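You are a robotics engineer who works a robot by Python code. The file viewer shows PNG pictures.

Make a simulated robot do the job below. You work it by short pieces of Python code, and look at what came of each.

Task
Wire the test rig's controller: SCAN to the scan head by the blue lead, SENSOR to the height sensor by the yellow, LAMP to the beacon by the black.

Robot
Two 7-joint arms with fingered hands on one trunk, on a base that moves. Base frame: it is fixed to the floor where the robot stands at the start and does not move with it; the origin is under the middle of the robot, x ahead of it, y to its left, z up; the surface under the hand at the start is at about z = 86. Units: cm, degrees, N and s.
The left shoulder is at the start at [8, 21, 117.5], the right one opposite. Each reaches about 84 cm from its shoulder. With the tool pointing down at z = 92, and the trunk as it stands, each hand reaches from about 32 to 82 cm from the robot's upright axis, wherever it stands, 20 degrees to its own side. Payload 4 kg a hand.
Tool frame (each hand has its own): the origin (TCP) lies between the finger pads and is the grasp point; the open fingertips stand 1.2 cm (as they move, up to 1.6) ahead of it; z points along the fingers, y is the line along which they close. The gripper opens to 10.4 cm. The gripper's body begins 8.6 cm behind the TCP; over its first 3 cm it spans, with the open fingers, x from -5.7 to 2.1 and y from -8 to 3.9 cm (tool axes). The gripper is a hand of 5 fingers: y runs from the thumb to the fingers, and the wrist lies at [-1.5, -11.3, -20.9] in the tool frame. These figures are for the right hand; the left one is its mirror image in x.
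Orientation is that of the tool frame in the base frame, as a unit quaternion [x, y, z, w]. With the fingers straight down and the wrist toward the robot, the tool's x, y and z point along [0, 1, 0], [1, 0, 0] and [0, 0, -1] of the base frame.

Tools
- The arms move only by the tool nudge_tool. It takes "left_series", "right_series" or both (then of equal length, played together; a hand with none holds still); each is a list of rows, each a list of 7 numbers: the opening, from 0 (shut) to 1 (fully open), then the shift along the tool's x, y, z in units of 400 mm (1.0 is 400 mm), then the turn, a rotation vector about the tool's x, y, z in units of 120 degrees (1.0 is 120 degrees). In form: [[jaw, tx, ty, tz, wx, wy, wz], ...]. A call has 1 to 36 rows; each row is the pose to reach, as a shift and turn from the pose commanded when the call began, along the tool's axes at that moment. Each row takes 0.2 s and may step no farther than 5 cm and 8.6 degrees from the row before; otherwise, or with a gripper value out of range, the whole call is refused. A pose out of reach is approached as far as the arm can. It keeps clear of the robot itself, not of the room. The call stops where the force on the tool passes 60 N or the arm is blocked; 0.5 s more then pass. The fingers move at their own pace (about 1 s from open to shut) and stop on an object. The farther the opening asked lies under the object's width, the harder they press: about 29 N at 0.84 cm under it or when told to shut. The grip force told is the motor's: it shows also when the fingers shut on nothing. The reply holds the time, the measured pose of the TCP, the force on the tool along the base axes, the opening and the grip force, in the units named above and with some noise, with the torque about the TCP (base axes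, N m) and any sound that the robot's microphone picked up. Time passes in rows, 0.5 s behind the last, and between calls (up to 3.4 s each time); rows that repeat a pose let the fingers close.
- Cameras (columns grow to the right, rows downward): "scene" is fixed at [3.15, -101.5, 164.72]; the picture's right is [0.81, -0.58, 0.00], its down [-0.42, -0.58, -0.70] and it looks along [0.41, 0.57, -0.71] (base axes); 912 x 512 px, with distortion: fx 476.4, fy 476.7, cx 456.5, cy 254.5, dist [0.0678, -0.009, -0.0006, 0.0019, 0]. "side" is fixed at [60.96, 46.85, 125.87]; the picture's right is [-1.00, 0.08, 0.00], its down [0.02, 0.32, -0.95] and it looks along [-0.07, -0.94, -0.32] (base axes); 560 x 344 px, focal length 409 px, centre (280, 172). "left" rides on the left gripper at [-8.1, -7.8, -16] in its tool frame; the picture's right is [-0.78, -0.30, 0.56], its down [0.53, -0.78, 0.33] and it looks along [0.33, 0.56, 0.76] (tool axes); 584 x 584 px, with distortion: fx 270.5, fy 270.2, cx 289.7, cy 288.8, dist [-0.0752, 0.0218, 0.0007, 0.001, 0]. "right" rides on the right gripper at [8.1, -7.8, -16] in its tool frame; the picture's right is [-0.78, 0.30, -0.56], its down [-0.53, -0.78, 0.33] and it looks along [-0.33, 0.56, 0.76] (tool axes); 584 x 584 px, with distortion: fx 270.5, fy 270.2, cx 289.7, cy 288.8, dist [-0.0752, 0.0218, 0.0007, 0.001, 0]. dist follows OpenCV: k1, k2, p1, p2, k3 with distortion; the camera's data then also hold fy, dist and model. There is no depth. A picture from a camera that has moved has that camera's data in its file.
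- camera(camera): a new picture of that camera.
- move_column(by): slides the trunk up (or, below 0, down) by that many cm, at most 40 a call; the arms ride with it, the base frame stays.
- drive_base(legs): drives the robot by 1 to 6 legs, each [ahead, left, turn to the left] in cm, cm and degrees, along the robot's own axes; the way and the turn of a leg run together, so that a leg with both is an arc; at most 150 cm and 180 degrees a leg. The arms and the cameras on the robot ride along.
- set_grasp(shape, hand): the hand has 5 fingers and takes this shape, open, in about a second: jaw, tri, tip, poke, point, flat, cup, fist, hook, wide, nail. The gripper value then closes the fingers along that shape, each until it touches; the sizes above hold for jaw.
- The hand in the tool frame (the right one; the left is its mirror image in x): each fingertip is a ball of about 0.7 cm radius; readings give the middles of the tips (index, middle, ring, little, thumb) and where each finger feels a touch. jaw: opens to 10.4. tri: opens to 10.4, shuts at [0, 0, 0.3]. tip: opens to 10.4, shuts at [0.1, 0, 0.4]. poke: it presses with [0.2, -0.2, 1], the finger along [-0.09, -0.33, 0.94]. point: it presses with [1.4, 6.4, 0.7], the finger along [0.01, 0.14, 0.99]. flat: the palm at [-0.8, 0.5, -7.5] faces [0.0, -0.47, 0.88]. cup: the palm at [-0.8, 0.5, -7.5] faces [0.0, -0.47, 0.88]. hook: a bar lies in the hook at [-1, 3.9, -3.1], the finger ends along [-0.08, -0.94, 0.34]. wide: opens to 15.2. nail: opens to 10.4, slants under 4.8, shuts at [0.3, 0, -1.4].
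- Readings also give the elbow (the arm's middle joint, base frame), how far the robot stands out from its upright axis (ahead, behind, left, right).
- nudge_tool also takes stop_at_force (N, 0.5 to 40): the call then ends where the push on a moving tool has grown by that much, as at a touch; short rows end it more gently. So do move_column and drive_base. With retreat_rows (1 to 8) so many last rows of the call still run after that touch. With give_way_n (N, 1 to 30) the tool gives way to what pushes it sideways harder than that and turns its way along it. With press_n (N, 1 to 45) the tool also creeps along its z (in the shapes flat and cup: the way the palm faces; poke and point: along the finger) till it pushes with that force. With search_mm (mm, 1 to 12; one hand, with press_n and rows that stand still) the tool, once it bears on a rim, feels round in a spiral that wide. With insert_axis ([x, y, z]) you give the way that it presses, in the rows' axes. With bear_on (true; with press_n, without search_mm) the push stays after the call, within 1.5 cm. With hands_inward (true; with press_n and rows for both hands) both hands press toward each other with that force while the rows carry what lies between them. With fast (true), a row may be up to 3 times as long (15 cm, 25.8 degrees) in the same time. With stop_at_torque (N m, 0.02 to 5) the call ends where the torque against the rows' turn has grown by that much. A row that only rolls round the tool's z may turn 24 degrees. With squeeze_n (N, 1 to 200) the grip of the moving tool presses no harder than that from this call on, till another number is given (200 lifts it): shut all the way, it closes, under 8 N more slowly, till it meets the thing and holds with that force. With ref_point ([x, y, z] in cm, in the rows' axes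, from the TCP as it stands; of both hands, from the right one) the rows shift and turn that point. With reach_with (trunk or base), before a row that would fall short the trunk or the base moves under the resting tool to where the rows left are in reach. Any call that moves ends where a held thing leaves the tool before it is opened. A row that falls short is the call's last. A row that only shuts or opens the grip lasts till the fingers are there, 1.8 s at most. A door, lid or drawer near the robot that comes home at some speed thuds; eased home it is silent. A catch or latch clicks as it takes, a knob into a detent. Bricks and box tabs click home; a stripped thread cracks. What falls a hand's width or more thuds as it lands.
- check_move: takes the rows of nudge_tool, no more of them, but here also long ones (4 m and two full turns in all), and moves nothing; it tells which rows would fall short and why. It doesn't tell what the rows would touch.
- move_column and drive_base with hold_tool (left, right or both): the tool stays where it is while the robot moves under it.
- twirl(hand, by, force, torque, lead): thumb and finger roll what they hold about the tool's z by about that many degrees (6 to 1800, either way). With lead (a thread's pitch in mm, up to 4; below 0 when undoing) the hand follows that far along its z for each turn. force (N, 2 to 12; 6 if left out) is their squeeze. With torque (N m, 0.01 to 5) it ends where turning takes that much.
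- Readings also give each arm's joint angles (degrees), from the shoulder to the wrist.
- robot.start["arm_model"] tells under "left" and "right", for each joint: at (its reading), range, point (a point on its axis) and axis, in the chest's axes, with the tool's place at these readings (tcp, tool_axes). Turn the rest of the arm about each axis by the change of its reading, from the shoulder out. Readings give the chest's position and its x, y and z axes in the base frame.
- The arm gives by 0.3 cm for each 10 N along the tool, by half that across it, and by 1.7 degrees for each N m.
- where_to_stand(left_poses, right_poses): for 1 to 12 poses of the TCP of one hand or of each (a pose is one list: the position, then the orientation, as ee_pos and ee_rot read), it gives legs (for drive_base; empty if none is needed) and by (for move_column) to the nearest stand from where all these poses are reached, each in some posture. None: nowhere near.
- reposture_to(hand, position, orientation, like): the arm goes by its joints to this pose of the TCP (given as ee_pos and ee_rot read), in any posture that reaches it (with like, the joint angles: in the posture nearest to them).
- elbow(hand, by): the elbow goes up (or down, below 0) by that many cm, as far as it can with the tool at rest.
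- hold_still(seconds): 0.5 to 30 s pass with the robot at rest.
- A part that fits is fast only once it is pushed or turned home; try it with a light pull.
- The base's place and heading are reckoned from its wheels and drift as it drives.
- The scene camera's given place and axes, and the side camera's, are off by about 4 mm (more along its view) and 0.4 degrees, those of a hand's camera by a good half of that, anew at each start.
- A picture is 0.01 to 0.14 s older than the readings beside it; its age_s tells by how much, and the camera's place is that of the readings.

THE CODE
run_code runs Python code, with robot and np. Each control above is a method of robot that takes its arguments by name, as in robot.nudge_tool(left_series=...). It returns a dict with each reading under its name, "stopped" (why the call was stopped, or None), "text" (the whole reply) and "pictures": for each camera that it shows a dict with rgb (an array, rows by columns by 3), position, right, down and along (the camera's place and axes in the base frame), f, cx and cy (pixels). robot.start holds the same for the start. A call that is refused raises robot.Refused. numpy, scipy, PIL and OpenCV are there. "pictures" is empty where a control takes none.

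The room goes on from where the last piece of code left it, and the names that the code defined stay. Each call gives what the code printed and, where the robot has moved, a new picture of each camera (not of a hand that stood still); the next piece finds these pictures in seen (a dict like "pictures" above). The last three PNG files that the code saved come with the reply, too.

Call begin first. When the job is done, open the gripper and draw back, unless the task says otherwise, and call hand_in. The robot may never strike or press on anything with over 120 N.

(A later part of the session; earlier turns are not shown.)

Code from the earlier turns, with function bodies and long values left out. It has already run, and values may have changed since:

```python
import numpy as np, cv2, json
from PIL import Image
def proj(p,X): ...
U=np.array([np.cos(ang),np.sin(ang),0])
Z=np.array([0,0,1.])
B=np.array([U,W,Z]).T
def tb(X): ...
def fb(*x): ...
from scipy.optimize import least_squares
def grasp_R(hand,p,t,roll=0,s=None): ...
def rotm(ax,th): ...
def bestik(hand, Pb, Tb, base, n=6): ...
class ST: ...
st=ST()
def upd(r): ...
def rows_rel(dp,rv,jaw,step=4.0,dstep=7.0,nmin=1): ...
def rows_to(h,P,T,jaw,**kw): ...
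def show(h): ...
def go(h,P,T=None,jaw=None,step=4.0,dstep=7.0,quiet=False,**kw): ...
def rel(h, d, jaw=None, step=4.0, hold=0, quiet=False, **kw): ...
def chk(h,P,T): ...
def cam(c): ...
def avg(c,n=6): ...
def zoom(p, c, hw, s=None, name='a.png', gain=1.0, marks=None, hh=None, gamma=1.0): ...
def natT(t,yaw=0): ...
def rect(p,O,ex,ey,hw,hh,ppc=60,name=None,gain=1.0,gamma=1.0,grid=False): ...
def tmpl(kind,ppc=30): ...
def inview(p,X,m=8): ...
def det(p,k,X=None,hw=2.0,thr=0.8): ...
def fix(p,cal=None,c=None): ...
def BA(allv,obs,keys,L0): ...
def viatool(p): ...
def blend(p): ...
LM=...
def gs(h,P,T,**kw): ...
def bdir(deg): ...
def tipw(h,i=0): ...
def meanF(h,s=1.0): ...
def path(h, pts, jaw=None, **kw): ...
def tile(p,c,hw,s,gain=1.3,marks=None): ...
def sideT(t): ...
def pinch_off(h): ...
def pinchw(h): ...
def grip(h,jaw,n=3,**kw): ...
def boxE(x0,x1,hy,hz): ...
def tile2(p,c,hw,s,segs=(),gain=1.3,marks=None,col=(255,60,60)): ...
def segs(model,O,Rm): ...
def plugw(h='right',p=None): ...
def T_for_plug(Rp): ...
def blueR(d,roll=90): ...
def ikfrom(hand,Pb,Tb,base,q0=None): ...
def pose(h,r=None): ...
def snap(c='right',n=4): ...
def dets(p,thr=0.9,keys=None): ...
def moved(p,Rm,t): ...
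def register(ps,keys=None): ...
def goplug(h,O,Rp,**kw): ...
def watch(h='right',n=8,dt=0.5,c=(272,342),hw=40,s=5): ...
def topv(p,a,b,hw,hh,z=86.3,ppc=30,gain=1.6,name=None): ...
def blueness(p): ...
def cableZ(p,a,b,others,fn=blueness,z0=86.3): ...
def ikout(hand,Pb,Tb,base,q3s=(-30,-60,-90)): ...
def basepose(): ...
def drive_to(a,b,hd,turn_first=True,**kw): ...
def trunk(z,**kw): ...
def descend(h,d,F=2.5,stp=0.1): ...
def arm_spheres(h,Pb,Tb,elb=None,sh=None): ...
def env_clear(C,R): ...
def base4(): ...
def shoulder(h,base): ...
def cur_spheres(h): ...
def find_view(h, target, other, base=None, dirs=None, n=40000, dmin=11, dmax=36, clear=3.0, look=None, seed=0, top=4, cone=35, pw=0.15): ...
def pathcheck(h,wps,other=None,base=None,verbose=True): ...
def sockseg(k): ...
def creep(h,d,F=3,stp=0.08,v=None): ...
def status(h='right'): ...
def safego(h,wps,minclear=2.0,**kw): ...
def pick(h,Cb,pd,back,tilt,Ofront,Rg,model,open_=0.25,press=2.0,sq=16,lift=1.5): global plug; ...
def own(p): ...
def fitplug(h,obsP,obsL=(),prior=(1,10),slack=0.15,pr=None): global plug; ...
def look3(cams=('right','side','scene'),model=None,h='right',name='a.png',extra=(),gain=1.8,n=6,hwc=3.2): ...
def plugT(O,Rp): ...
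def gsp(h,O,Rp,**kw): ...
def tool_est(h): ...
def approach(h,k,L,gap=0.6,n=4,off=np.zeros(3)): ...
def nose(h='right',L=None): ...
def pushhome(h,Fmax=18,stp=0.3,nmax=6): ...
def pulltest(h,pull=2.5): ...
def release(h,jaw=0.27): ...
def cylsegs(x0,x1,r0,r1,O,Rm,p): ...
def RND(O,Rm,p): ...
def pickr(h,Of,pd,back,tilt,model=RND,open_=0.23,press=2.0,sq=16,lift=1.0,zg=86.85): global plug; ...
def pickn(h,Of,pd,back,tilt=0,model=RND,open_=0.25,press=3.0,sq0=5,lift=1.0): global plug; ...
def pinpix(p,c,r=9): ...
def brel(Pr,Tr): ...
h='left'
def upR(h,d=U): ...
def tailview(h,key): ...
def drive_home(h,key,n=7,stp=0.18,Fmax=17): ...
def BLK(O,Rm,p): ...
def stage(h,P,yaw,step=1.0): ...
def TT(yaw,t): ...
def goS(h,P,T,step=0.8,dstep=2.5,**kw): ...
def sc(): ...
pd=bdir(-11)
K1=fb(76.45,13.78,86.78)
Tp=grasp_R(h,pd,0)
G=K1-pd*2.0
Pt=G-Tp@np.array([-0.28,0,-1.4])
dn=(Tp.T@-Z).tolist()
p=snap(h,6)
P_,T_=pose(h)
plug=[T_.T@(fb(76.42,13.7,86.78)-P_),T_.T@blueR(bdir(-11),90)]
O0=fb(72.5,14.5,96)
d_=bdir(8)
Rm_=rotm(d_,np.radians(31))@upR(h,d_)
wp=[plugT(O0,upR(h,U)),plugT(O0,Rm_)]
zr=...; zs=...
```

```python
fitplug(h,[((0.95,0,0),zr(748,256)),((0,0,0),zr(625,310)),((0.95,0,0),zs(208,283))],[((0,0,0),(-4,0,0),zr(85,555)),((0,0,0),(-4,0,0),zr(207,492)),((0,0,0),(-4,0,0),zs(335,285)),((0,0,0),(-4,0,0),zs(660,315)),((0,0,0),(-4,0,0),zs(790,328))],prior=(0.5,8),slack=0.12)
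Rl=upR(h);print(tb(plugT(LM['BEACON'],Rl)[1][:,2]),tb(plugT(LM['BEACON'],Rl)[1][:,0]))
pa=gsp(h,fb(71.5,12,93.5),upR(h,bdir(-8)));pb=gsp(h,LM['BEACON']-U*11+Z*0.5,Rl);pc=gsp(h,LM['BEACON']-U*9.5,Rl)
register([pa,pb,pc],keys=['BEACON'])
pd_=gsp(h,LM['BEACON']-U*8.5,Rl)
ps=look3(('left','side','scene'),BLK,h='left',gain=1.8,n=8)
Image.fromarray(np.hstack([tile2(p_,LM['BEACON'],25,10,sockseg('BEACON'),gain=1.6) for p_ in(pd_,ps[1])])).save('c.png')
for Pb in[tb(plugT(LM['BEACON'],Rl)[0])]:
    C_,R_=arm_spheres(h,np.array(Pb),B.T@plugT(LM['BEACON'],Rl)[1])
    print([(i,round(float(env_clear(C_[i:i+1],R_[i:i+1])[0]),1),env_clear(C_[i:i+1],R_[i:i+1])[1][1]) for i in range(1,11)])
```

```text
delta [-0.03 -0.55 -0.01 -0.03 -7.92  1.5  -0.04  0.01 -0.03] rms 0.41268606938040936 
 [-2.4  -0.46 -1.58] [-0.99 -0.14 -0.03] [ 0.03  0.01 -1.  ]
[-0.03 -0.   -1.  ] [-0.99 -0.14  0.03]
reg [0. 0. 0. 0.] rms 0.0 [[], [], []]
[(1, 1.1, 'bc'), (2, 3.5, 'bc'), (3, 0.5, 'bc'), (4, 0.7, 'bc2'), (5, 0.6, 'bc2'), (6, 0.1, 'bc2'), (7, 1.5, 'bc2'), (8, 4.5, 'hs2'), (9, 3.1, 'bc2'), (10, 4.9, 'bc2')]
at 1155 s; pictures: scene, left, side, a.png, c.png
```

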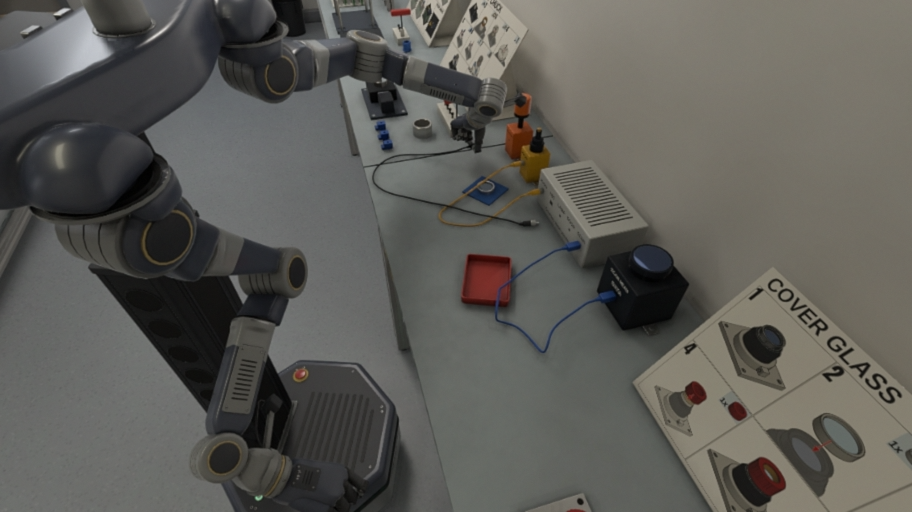

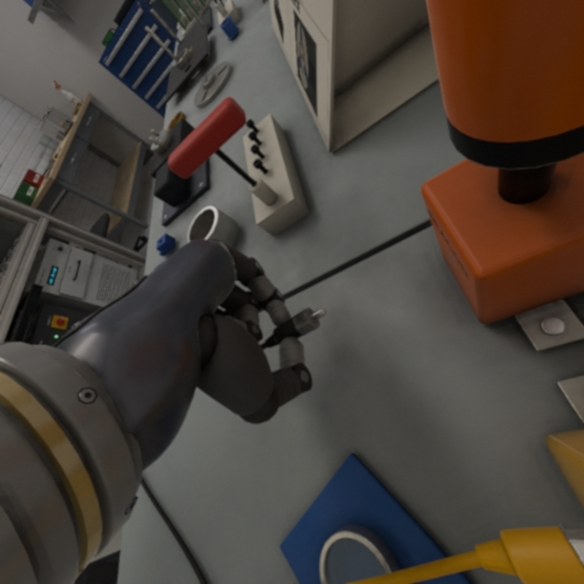

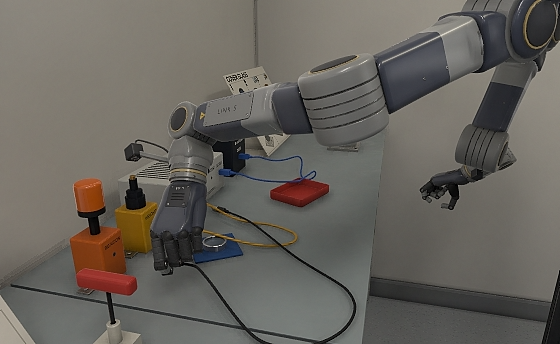

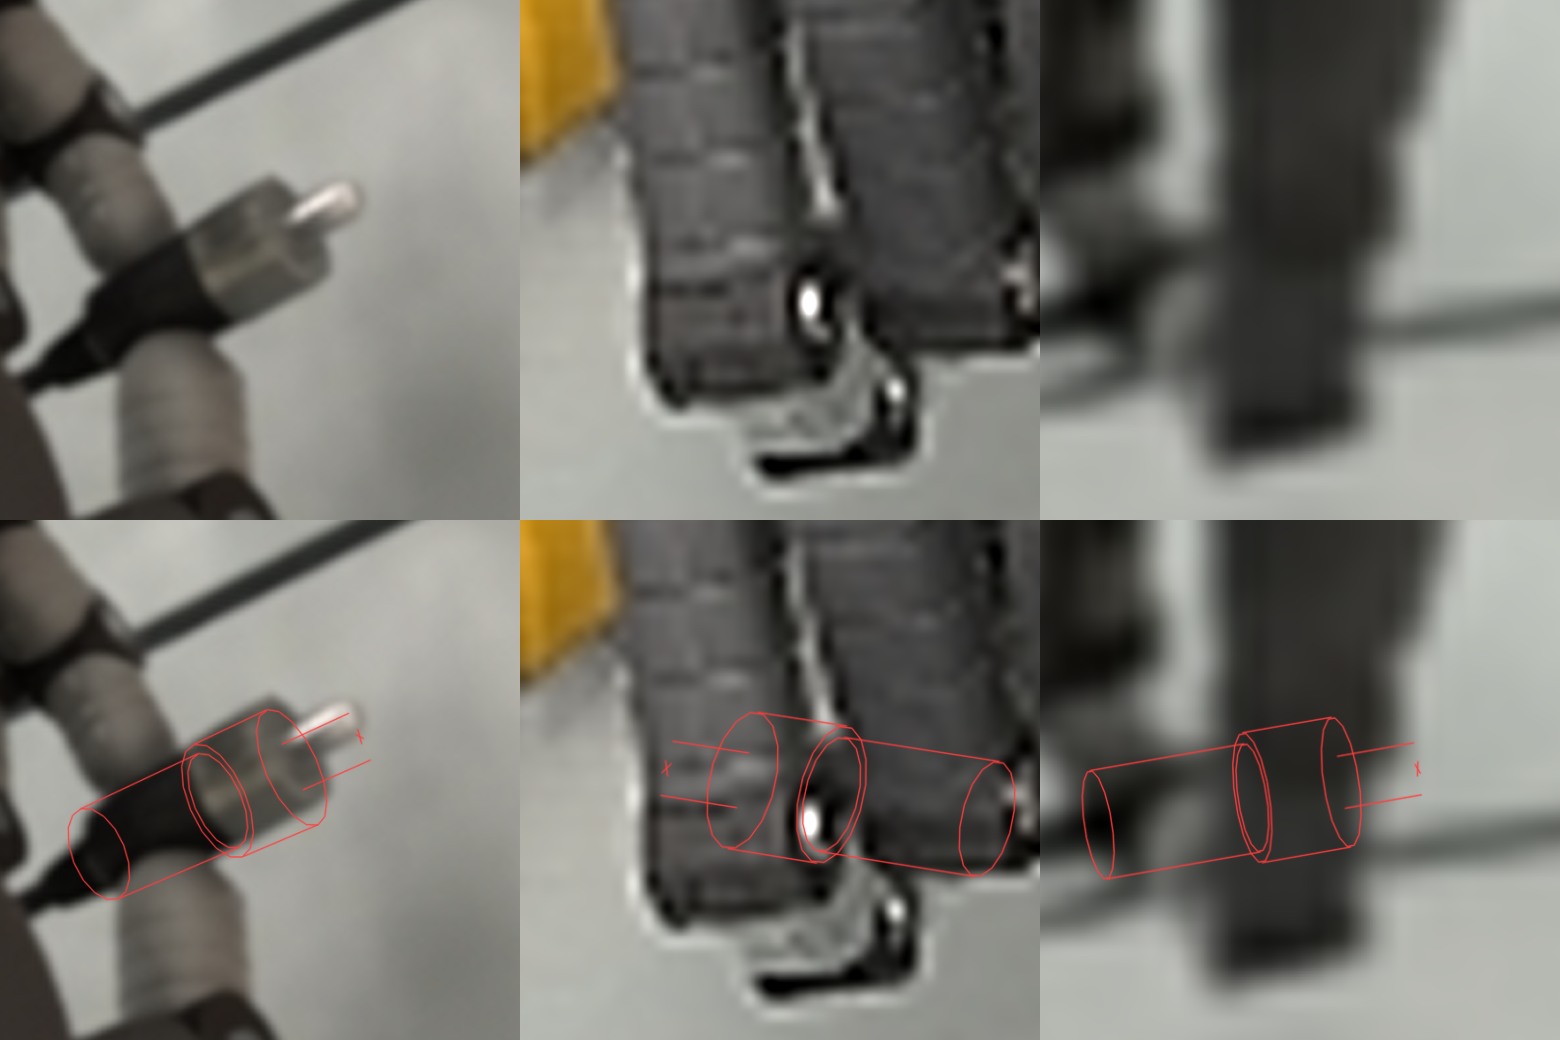

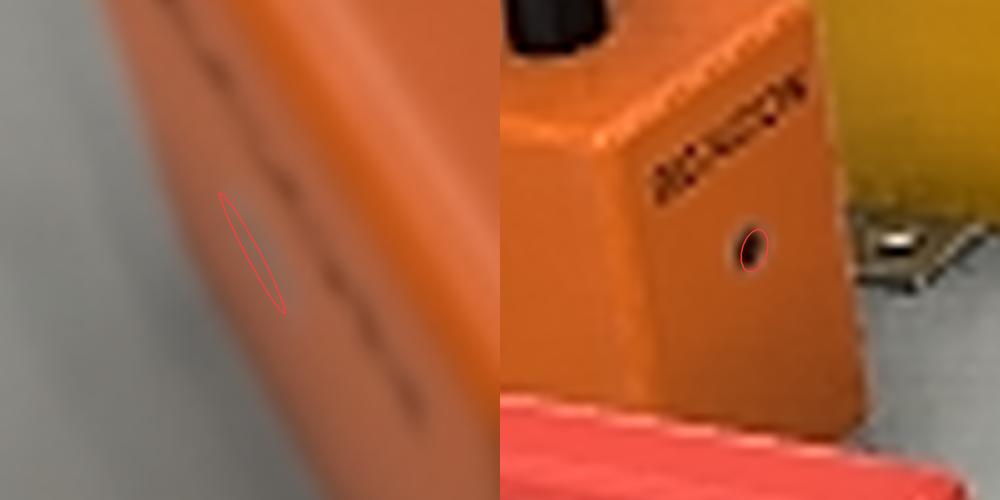

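```python
Tu=grasp_R(h,bdir(3),0)
def goT(h,nose_t,T,**kw):
    P=nose_t-T@(plug[0]+plug[1][:,0]*0.95);go(h,P,T,quiet=True,step=1.0,dstep=3,**kw);upd(robot.hold_still(seconds=0.5));return snap(h,6)
pa=goT(h,fb(71.5,12,91),grasp_R(h,bdir(-8),0));pb=goT(h,fb(72,14,91),grasp_R(h,bdir(-4),0))
register([pa,pb],keys=['BEACON'])
pc=goT(h,LM['BEACON']-U*9,Tu);Image.fromarray(tile2(pc,LM['BEACON'],25,12,sockseg('BEACON'),gain=1.8)).save('c.png')
pc=goT(h,LM['BEACON']-U*4.5,Tu);pr=own(pc)
zr=zoom(pr,np.array([294.,330.]),38,11,'a.png',2.2)
```

```text
reg [-0.01 -0.03 -0.    0.  ] rms 2.394195758137637e-11 [['BEACON'], []]
a.png origin 256 292 scale 11
at 1162 s; pictures: scene, left, side, c.png, a.png
```

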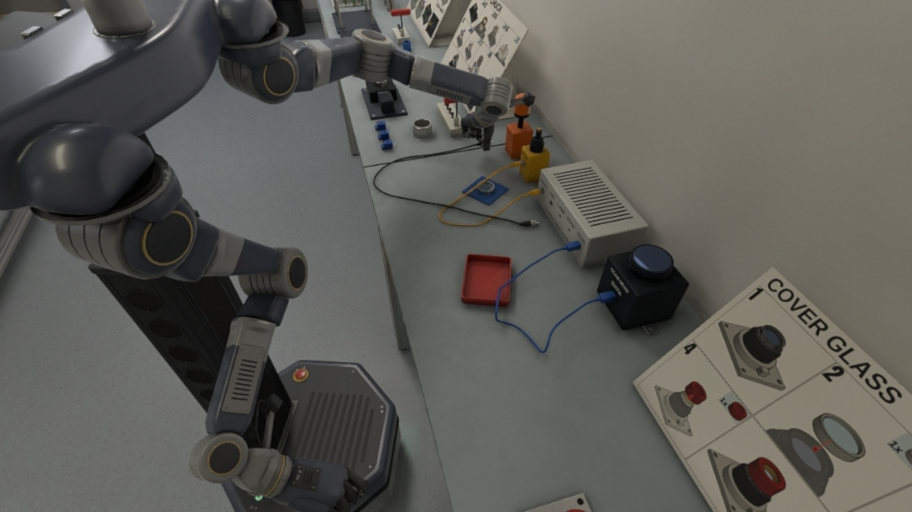

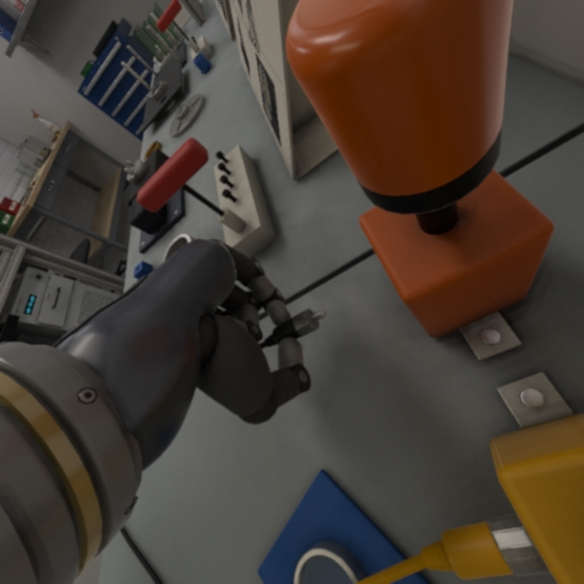

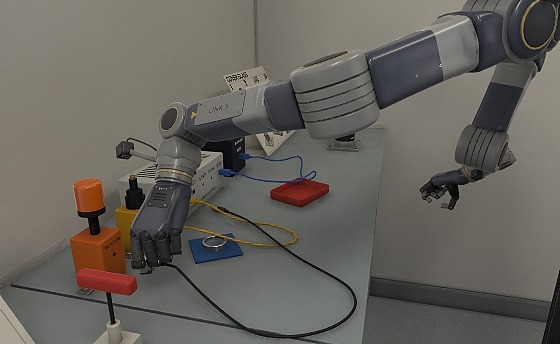

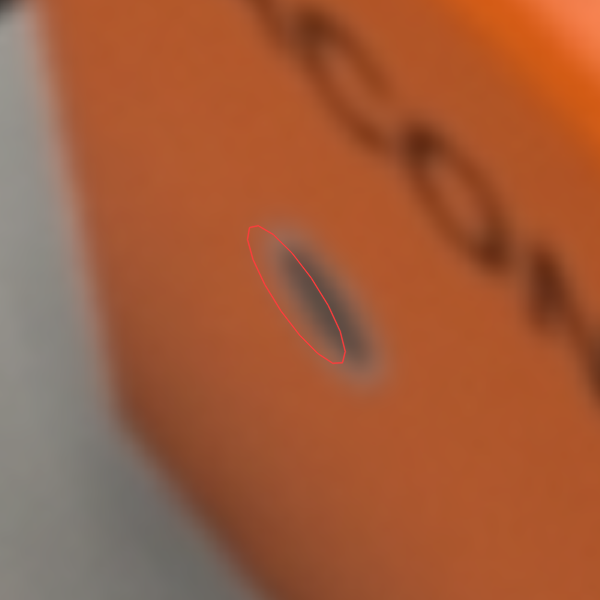

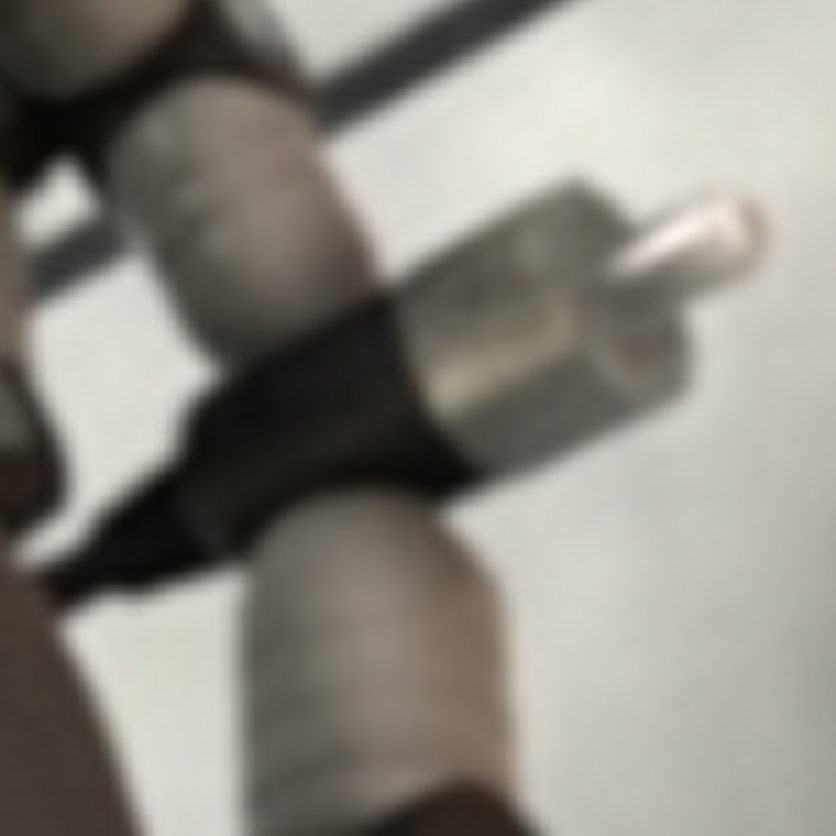

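```python
def fityaw(h,obsP,obsL):
    global plug
    P,T=pose(h);p0,R0=plug
    def mk(x): return p0+np.array([x[0],x[1],0]),rotm(Z,np.radians(x[2]))@R0
    def res(x):
        o,Rm=mk(x);O=P+T@o;Rw=T@Rm;r=[]
        for m,(p,u,v) in obsP: r+=list(proj(p,O+Rw@np.array(m))-[u,v])
        for a,b,(p,u,v) in obsL:
            A=proj(p,O+Rw@np.array(a));Bq=proj(p,O+Rw@np.array(b));d=(Bq-A)/np.linalg.norm(Bq-A);r.append(d[0]*(v-A[1])-d[1]*(u-A[0]))
        return np.array(r)
    s=least_squares(res,np.zeros(3));plug=list(mk(s.x));print(s.x,res(s.x).std(),plug[0],plug[1][:,0])
fityaw(h,[((0.95,0,0),zr(752,230)),((0,0,0),zr(634,282))],[((0,0,0),(-4,0,0),zr(90,562)),((0,0,0),(-4,0,0),zr(212,488))])
yw=np.degrees(np.arctan2(-plug[1][1,0],-plug[1][0,0]));print(yw)
Tu=grasp_R(h,bdir(yw),0);print(tb(Tu@plug[1][:,0]))
pc=goT(h,LM['BEACON']-U*5.5,Tu)
E=approach(h,'BEACON',0.95,gap=1.6,n=5);e=E.mean(0);print(e)
ps=look3(('left','side'),BLK,h='left',gain=2.0,n=6,extra=sockseg('BEACON'))
```

```text
[-0.1   0.1  -2.09] 0.7550347032718874 [-2.5  -0.36 -1.58] [-0.99 -0.11 -0.03]
6.164026426585672
[1.   0.   0.03]
[[-1.54  0.1  -0.24]
 [-1.56  0.22 -0.27]
 [-1.48  0.13 -0.21]
 [-1.39  0.04 -0.24]
 [-1.38  0.16 -0.28]
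 [-1.39  0.23 -0.3 ]]
[-1.46  0.15 -0.26]
at 1170 s; pictures: scene, left, side, a.png
```

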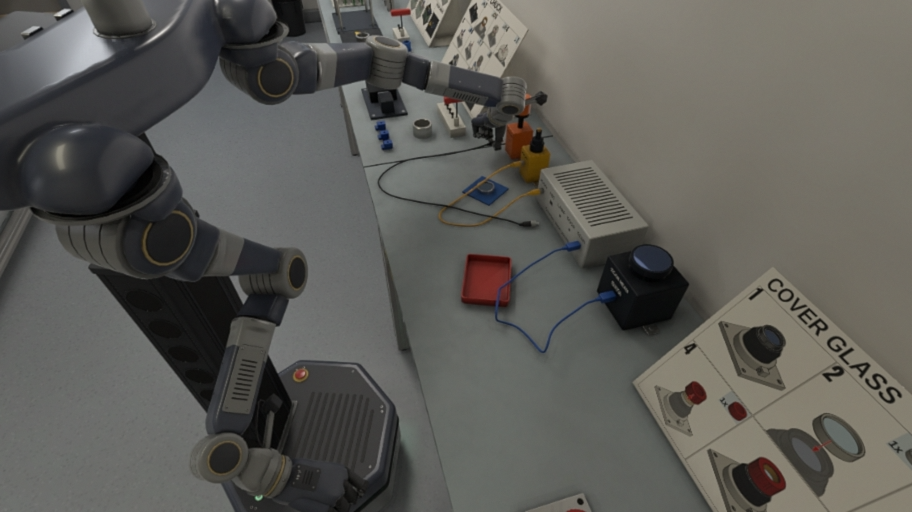

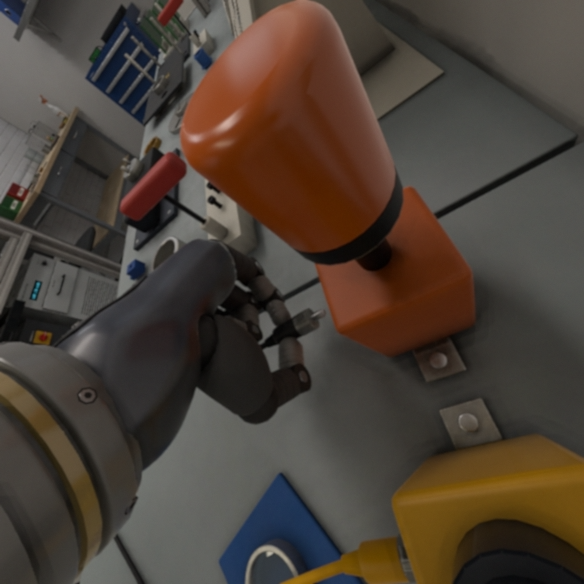

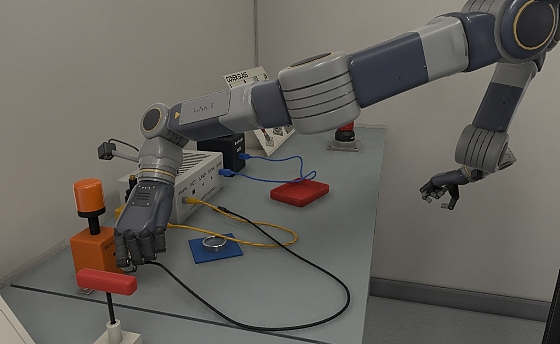

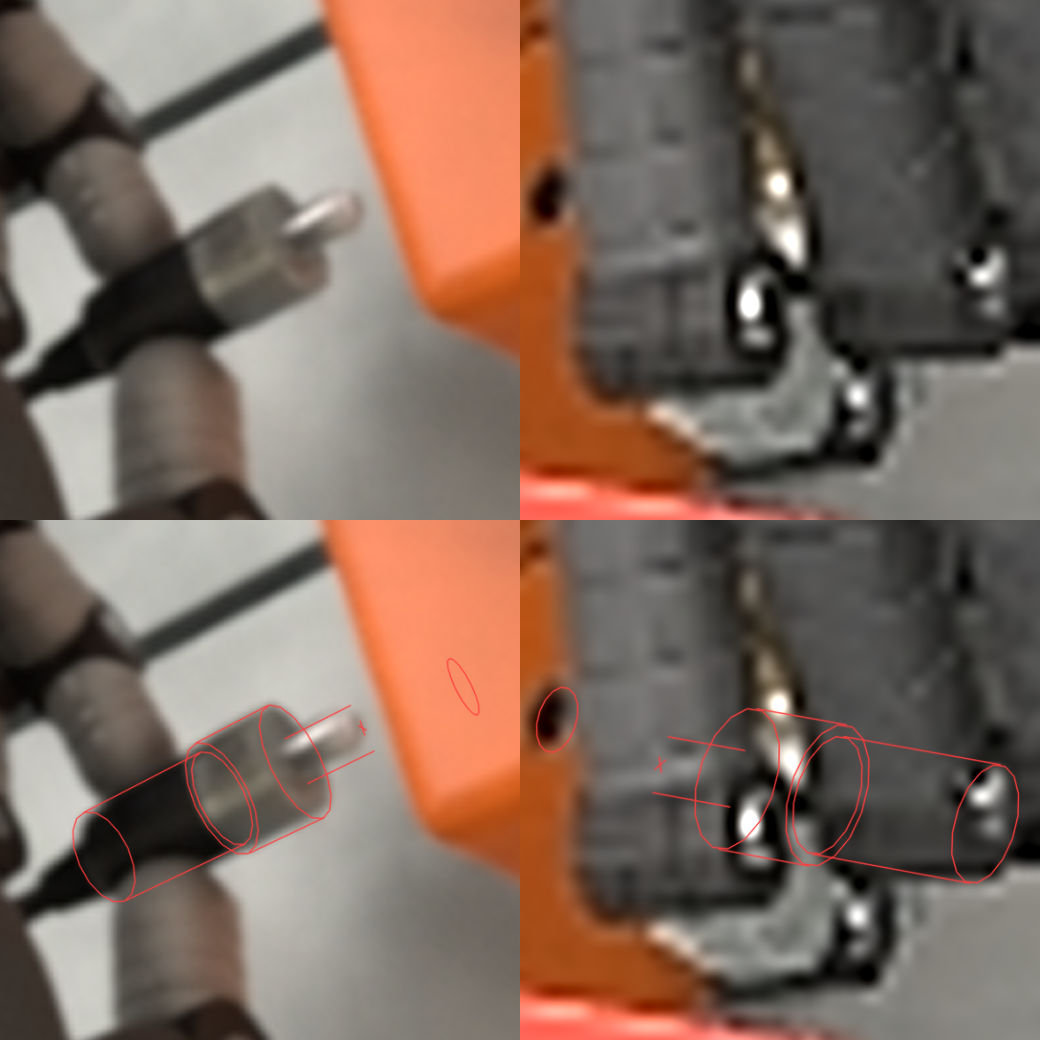

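```python
rel(h,[0,-0.17,0.26],step=0.08,quiet=True);upd(robot.hold_still(seconds=0.5))
E=approach(h,'BEACON',0.95,gap=0.5,n=4);e=E.mean(0);print(e)
rel(h,[0,-0.7*e[1]-0.02,-0.7*e[2]],step=0.05,quiet=True);status(h)
ims=[tailview(h,'BEACON')]
r=creep(h,-e[0]+0.45,F=2,stp=0.05);print(r['text'][-300:] if 'heard' in r['text'] else '');status(h);print(st.r[h+'_touch'])
ims.append(tailview(h,'BEACON'));Image.fromarray(np.hstack(ims)).save('b.png')
```

```text
[[-0.54  0.04  0.03]
 [-0.63 -0.    0.02]
 [-0.66 -0.1   0.  ]
 [-0.69 -0.03  0.  ]
 [-0.71 -0.03 -0.02]]
[-0.65 -0.03  0.01]
F [-0.28 -0.23 -0.18] M [ 0.01  0.03 -0.01] nose [83.24 13.87 91.06] tips [-0.29  1.   -1.47] [ 0.86 -0.28 -5.84] [-0.35 -1.39 -1.46] w 0.86
STOPPED: stopped in row 22 (left hand): the force on the tool changed by as much as was asked; the commanded pose now lies on the row's line, as far along as the tool got

F [-1.66  0.14  0.04] M [-0.01 -0.03 -0.03] nose [84.02 13.86 91.15] tips [-0.29  1.   -1.47] [ 0.86 -0.28 -5.84] [-0.31 -1.3  -1.48] w 0.87
[[-0.28, 0.58, -1.37], None, None, None, [-0.37, -0.82, -1.34]]
at 1183 s; pictures: scene, left, side, b.png
```

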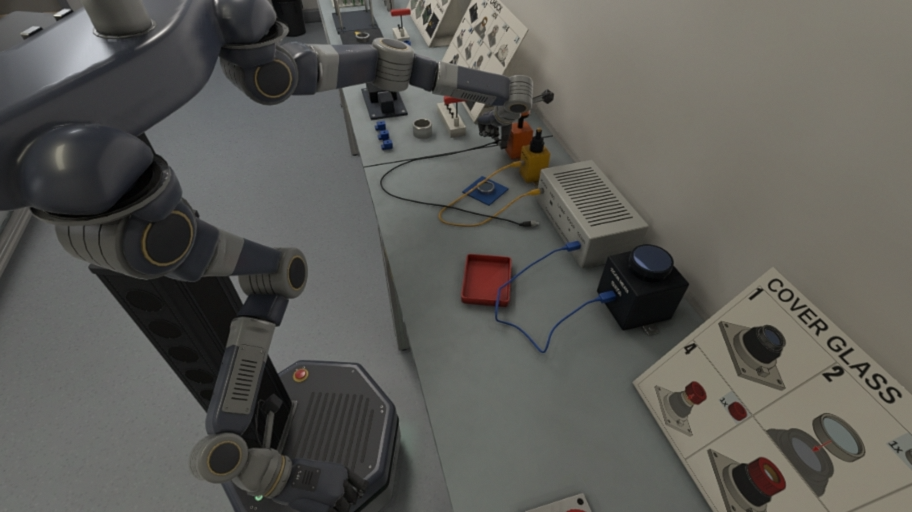

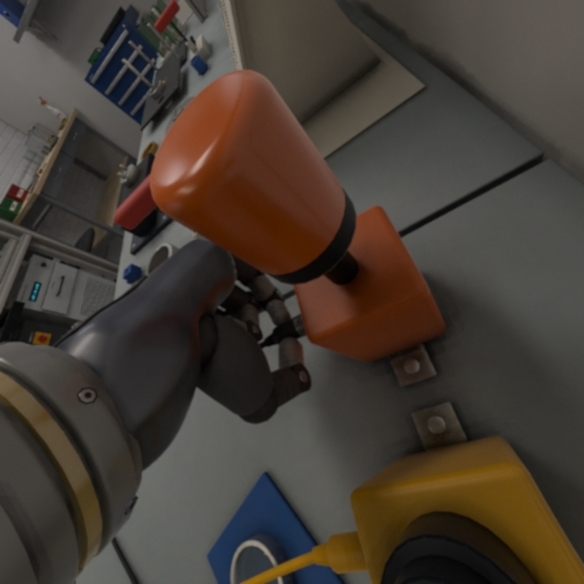

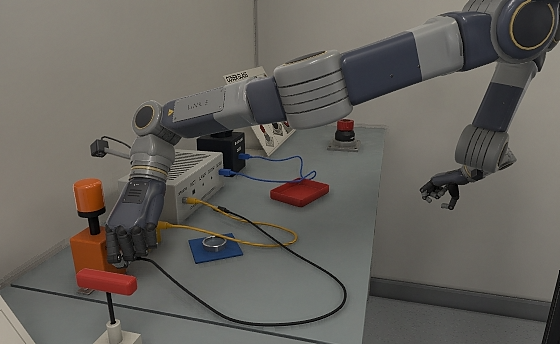

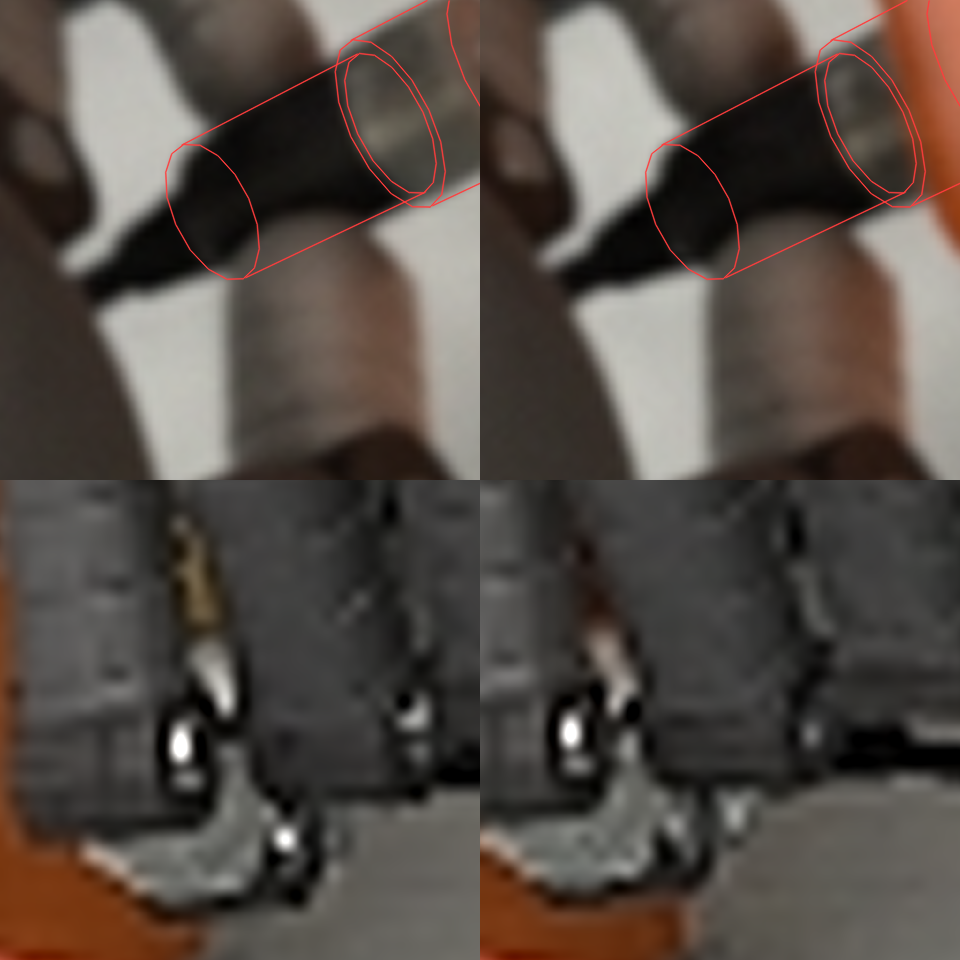

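```python
ims=[]
for k in range(2):
    r=creep(h,0.14,F=3.5,stp=0.03);print(r['text'][-200:] if 'heard' in r['text'] else '');status(h);ims.append(tailview(h,'BEACON'))
    if tb(st.r[h+'_mean force'])[0]<-4.8: break
Image.fromarray(np.hstack(ims)).save('b.png')
```

```text
F [-3.4  -0.52 -0.03] M [ 0.01 -0.06  0.  ] nose [84.21 13.8  91.18] tips [-0.45  1.12 -1.37] [ 0.86 -0.28 -5.84] [-0.31 -1.3  -1.48] w 0.87

F [-4.46 -0.13 -0.11] M [ 0.01 -0.1  -0.01] nose [84.32 13.91 91.14] tips [-0.45  1.12 -1.37] [ 0.86 -0.28 -5.84] [-0.31 -1.3  -1.48] w 0.91
at 1187 s; pictures: scene, side, b.png
```

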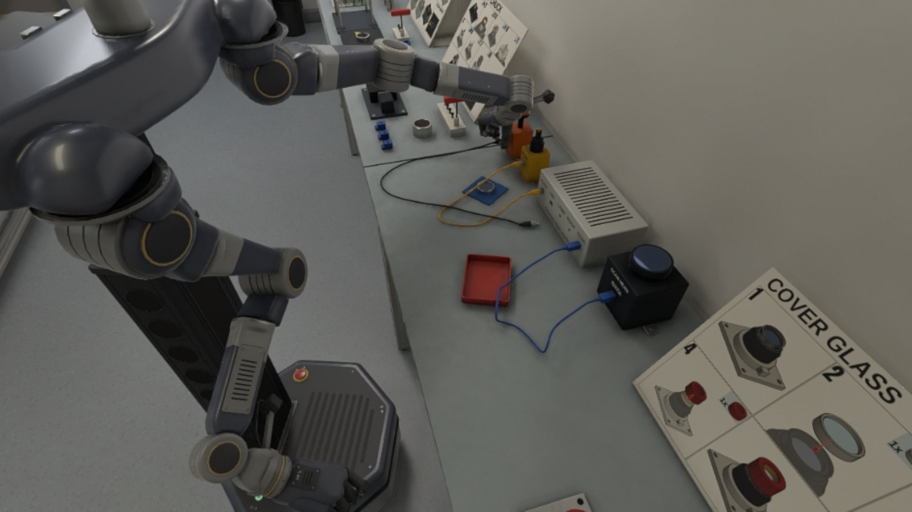

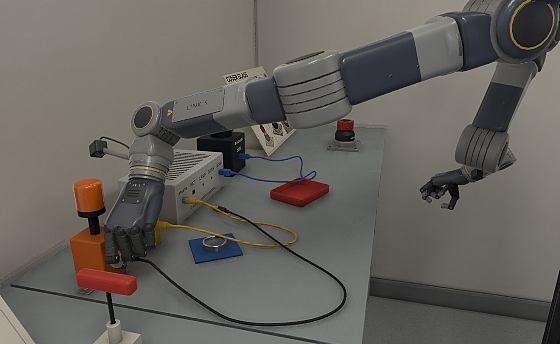

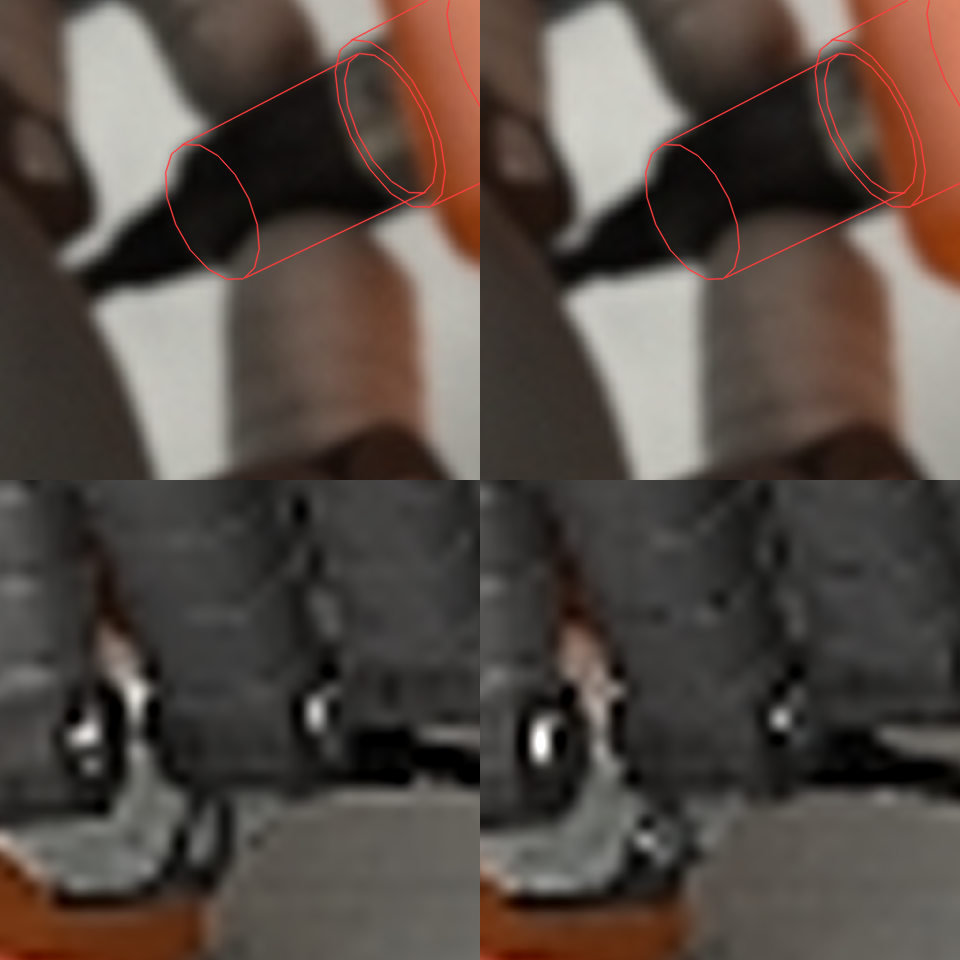

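```python
grip(h,0,n=3,squeeze_n=12)
print(drive_home(h,'BEACON'))
```

```text
w 0.78 g 11.5 tips [-0.39, 0.99, -1.26] [0.86, -0.28, -5.84] [-0.28, -1.35, -1.6] touch [[-0.38, 0.58, -1.41], None, None, None, [-0.34, -0.76, -1.6]] F [-3.92 -0.53 -0.11]
F [-5.64 -0.59 -0.31] M [-0.   -0.09 -0.04] nose [84.26 13.85 91.16] tips [-0.25  0.94 -1.38] [ 0.86 -0.28 -5.84] [-0.28 -1.35 -1.6 ] w 0.79
F [-8.   -0.93 -0.29] M [-0.   -0.14 -0.04] nose [84.51 14.   91.06] tips [-0.25  0.94 -1.38] [ 0.86 -0.28 -5.84] [-0.28 -1.35 -1.6 ] w 0.79
F [-9.5  -0.38 -0.39] M [ 0.02 -0.13 -0.02] nose [84.51 13.9  91.18] tips [-0.25  0.94 -1.38] [ 0.86 -0.28 -5.84] [-0.32 -1.29 -1.5 ] w 0.79
F [-11.68  -0.23   0.09] M [-0.02 -0.16 -0.04] nose [84.63 13.87 91.17] tips [-0.25  0.94 -1.38] [ 0.86 -0.28 -5.84] [-0.18 -1.33 -1.49] w 0.79
>> heard: snap
F [-8.86 -0.58 -0.07] M [ 0.02 -0.13 -0.06] nose [84.83 13.9  91.16] tips [-0.25  0.94 -1.38] [ 0.86 -0.28 -5.84] [-0.18 -1.33 -1.49] w 0.81
True
at 1198 s; pictures: scene, left, side, b.png
```

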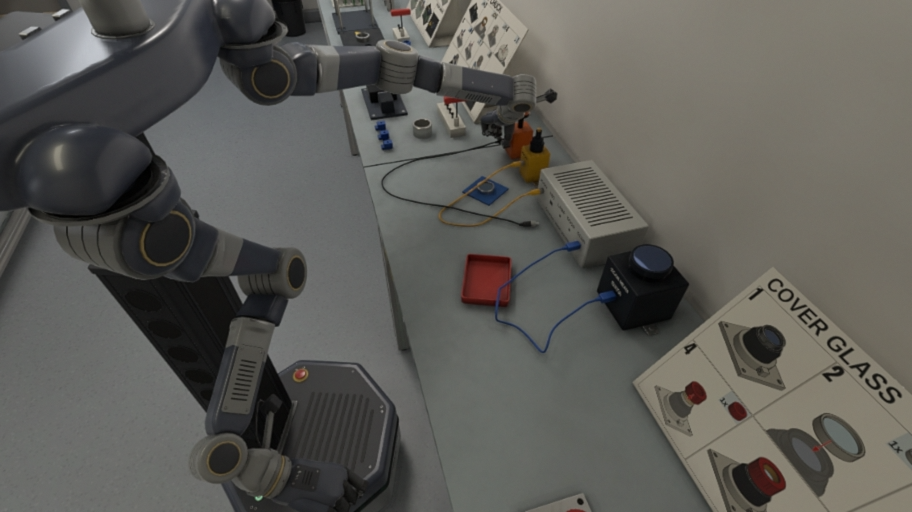

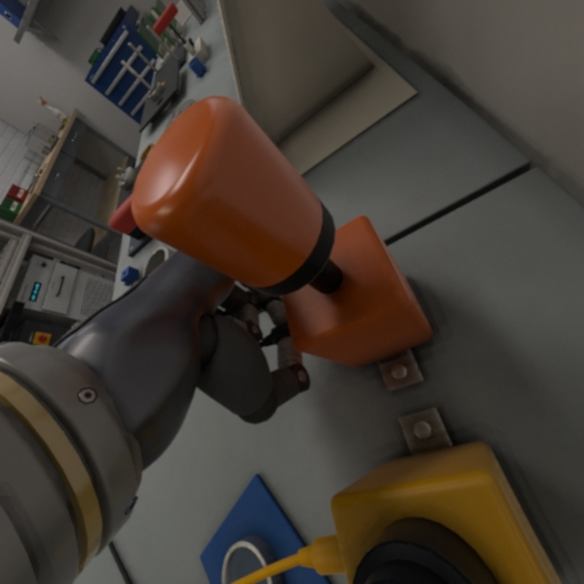

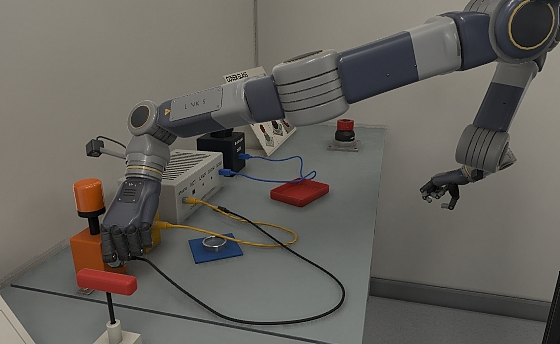

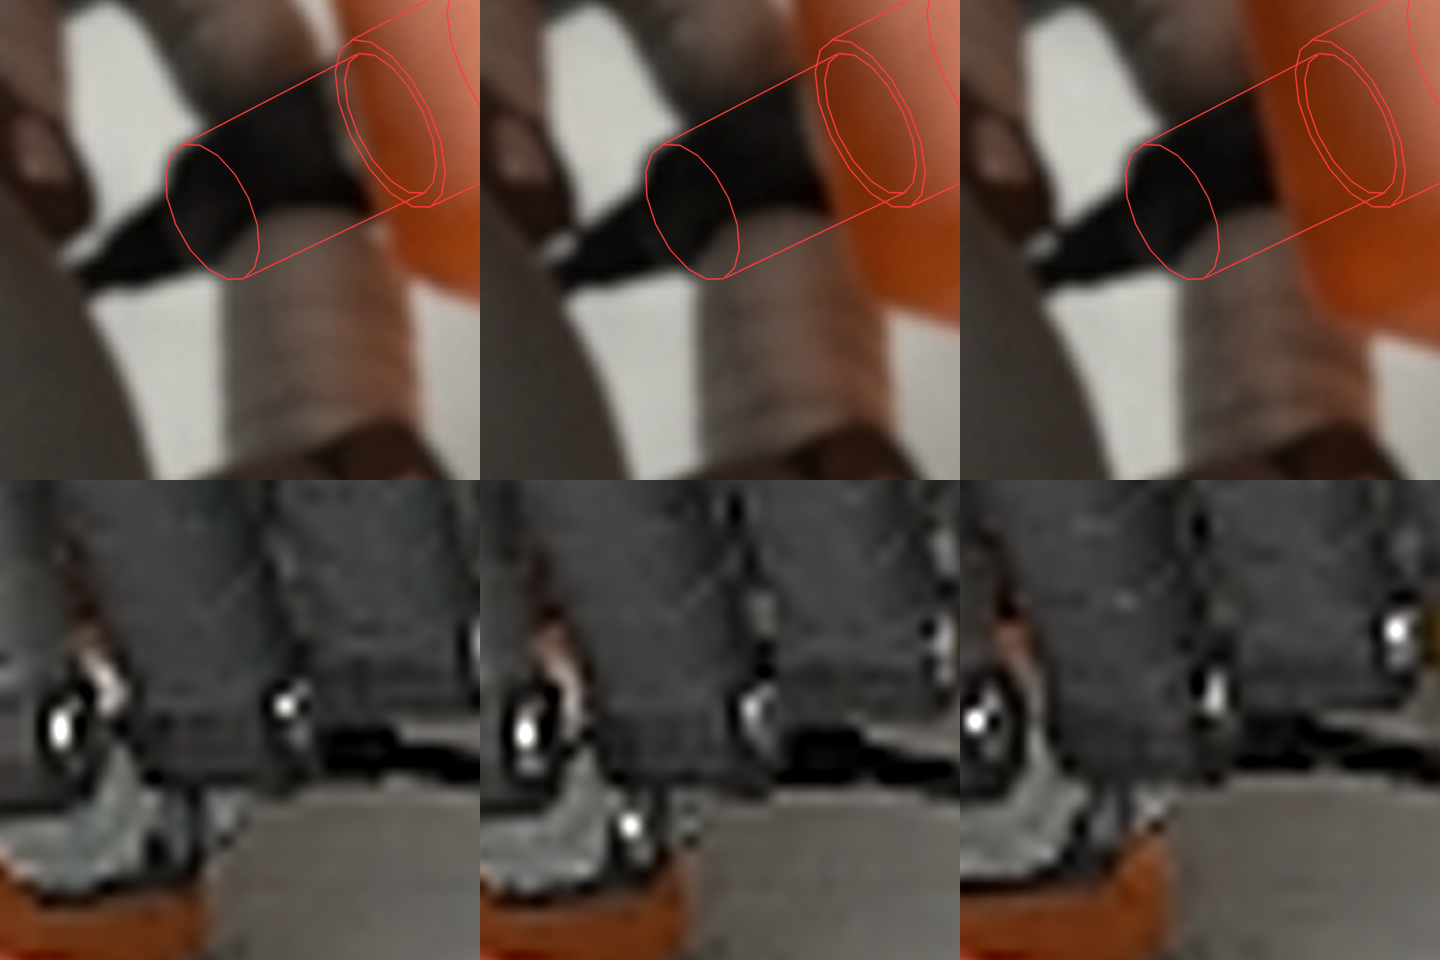

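```python
pulltest(h,pull=3)
grip(h,0.27,n=5);rel(h,[-1.2,0,3.2],step=0.4,stop_at_force=4,quiet=True);rel(h,[-4,0,5],step=1.5)
p=gs(h,fb(74.3,15,98),grasp_R(h,U,0))
topv(p,80,9,12,7,z=91.06,ppc=45,name='b.png')
go(h,fb(68,10,103),grasp_R(h,bdir(-12),0),quiet=True)
drive_to(11.5,-53,-20);show(h);show('right');print(st.r['stands out'])
```

```text
F [-2.9  -0.32  0.1 ] M [-0.02 -0.02 -0.05] nose [84.93 13.84 91.22] tips [-0.25  0.94 -1.38] [ 0.86 -0.28 -5.84] [-0.4  -1.33 -1.52] w 0.82
F [ 2.89 -0.76  0.15] M [ 0.01  0.01 -0.04] nose [84.82 13.74 91.13] tips [-0.37  0.94 -1.43] [ 0.86 -0.28 -5.84] [-0.46 -1.38 -1.47] w 0.84
F [ 0.52 -0.31  0.44] M [-0.03 -0.   -0.04] nose [84.78 13.9  90.99] tips [-0.37  0.94 -1.43] [ 0.86 -0.28 -5.84] [-0.38 -1.29 -1.5 ] w 0.9
w 2.76 g 0.0 tips [-0.19, 2.05, -1.44] [0.81, -0.44, -4.84] [-0.15, -2.19, -1.55] touch None F [ 0.26 -0.09  0.13]
left bench [75.99 13.99 97.67] F [-0.9  -1.06 -0.9 ] w 2.75 g 0.1 q [58.4, 80.5, -91.0, 59.3, 49.3, -101.3, 116.0] elb [ 48.4   14.19 121.59]
left bench [74.48 14.89 98.11] F [ 0.03 -0.09 -0.1 ] w 2.75 g 0.0 q [64.5, 80.8, -92.8, 67.9, 48.7, -99.0, 113.3] elb [ 46.35  16.81 122.21]
base [ 11.29 -53.21 -20.8 ] chest z 126.64
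left bench [ 67.92 -21.64 102.86] F [-0.52  0.56  0.3 ] w 2.75 g 0.2 q [73.5, 87.8, -93.5, 94.3, 54.7, -104.2, 116.0] elb [ 42.28 -11.91 125.86]
right bench [ 25.12 -92.44  74.22] F [ 0.37  0.45 -0.7 ] w 2.8 g 0.0 q [106.6, -29.7, -15.0, 97.8, 41.5, -76.4, -106.0] elb [ 19.08 -62.32 101.77]
[46.8, 27.0, 56.4, 38.5]
at 1216 s; pictures: scene, right, left, side, b.png
```

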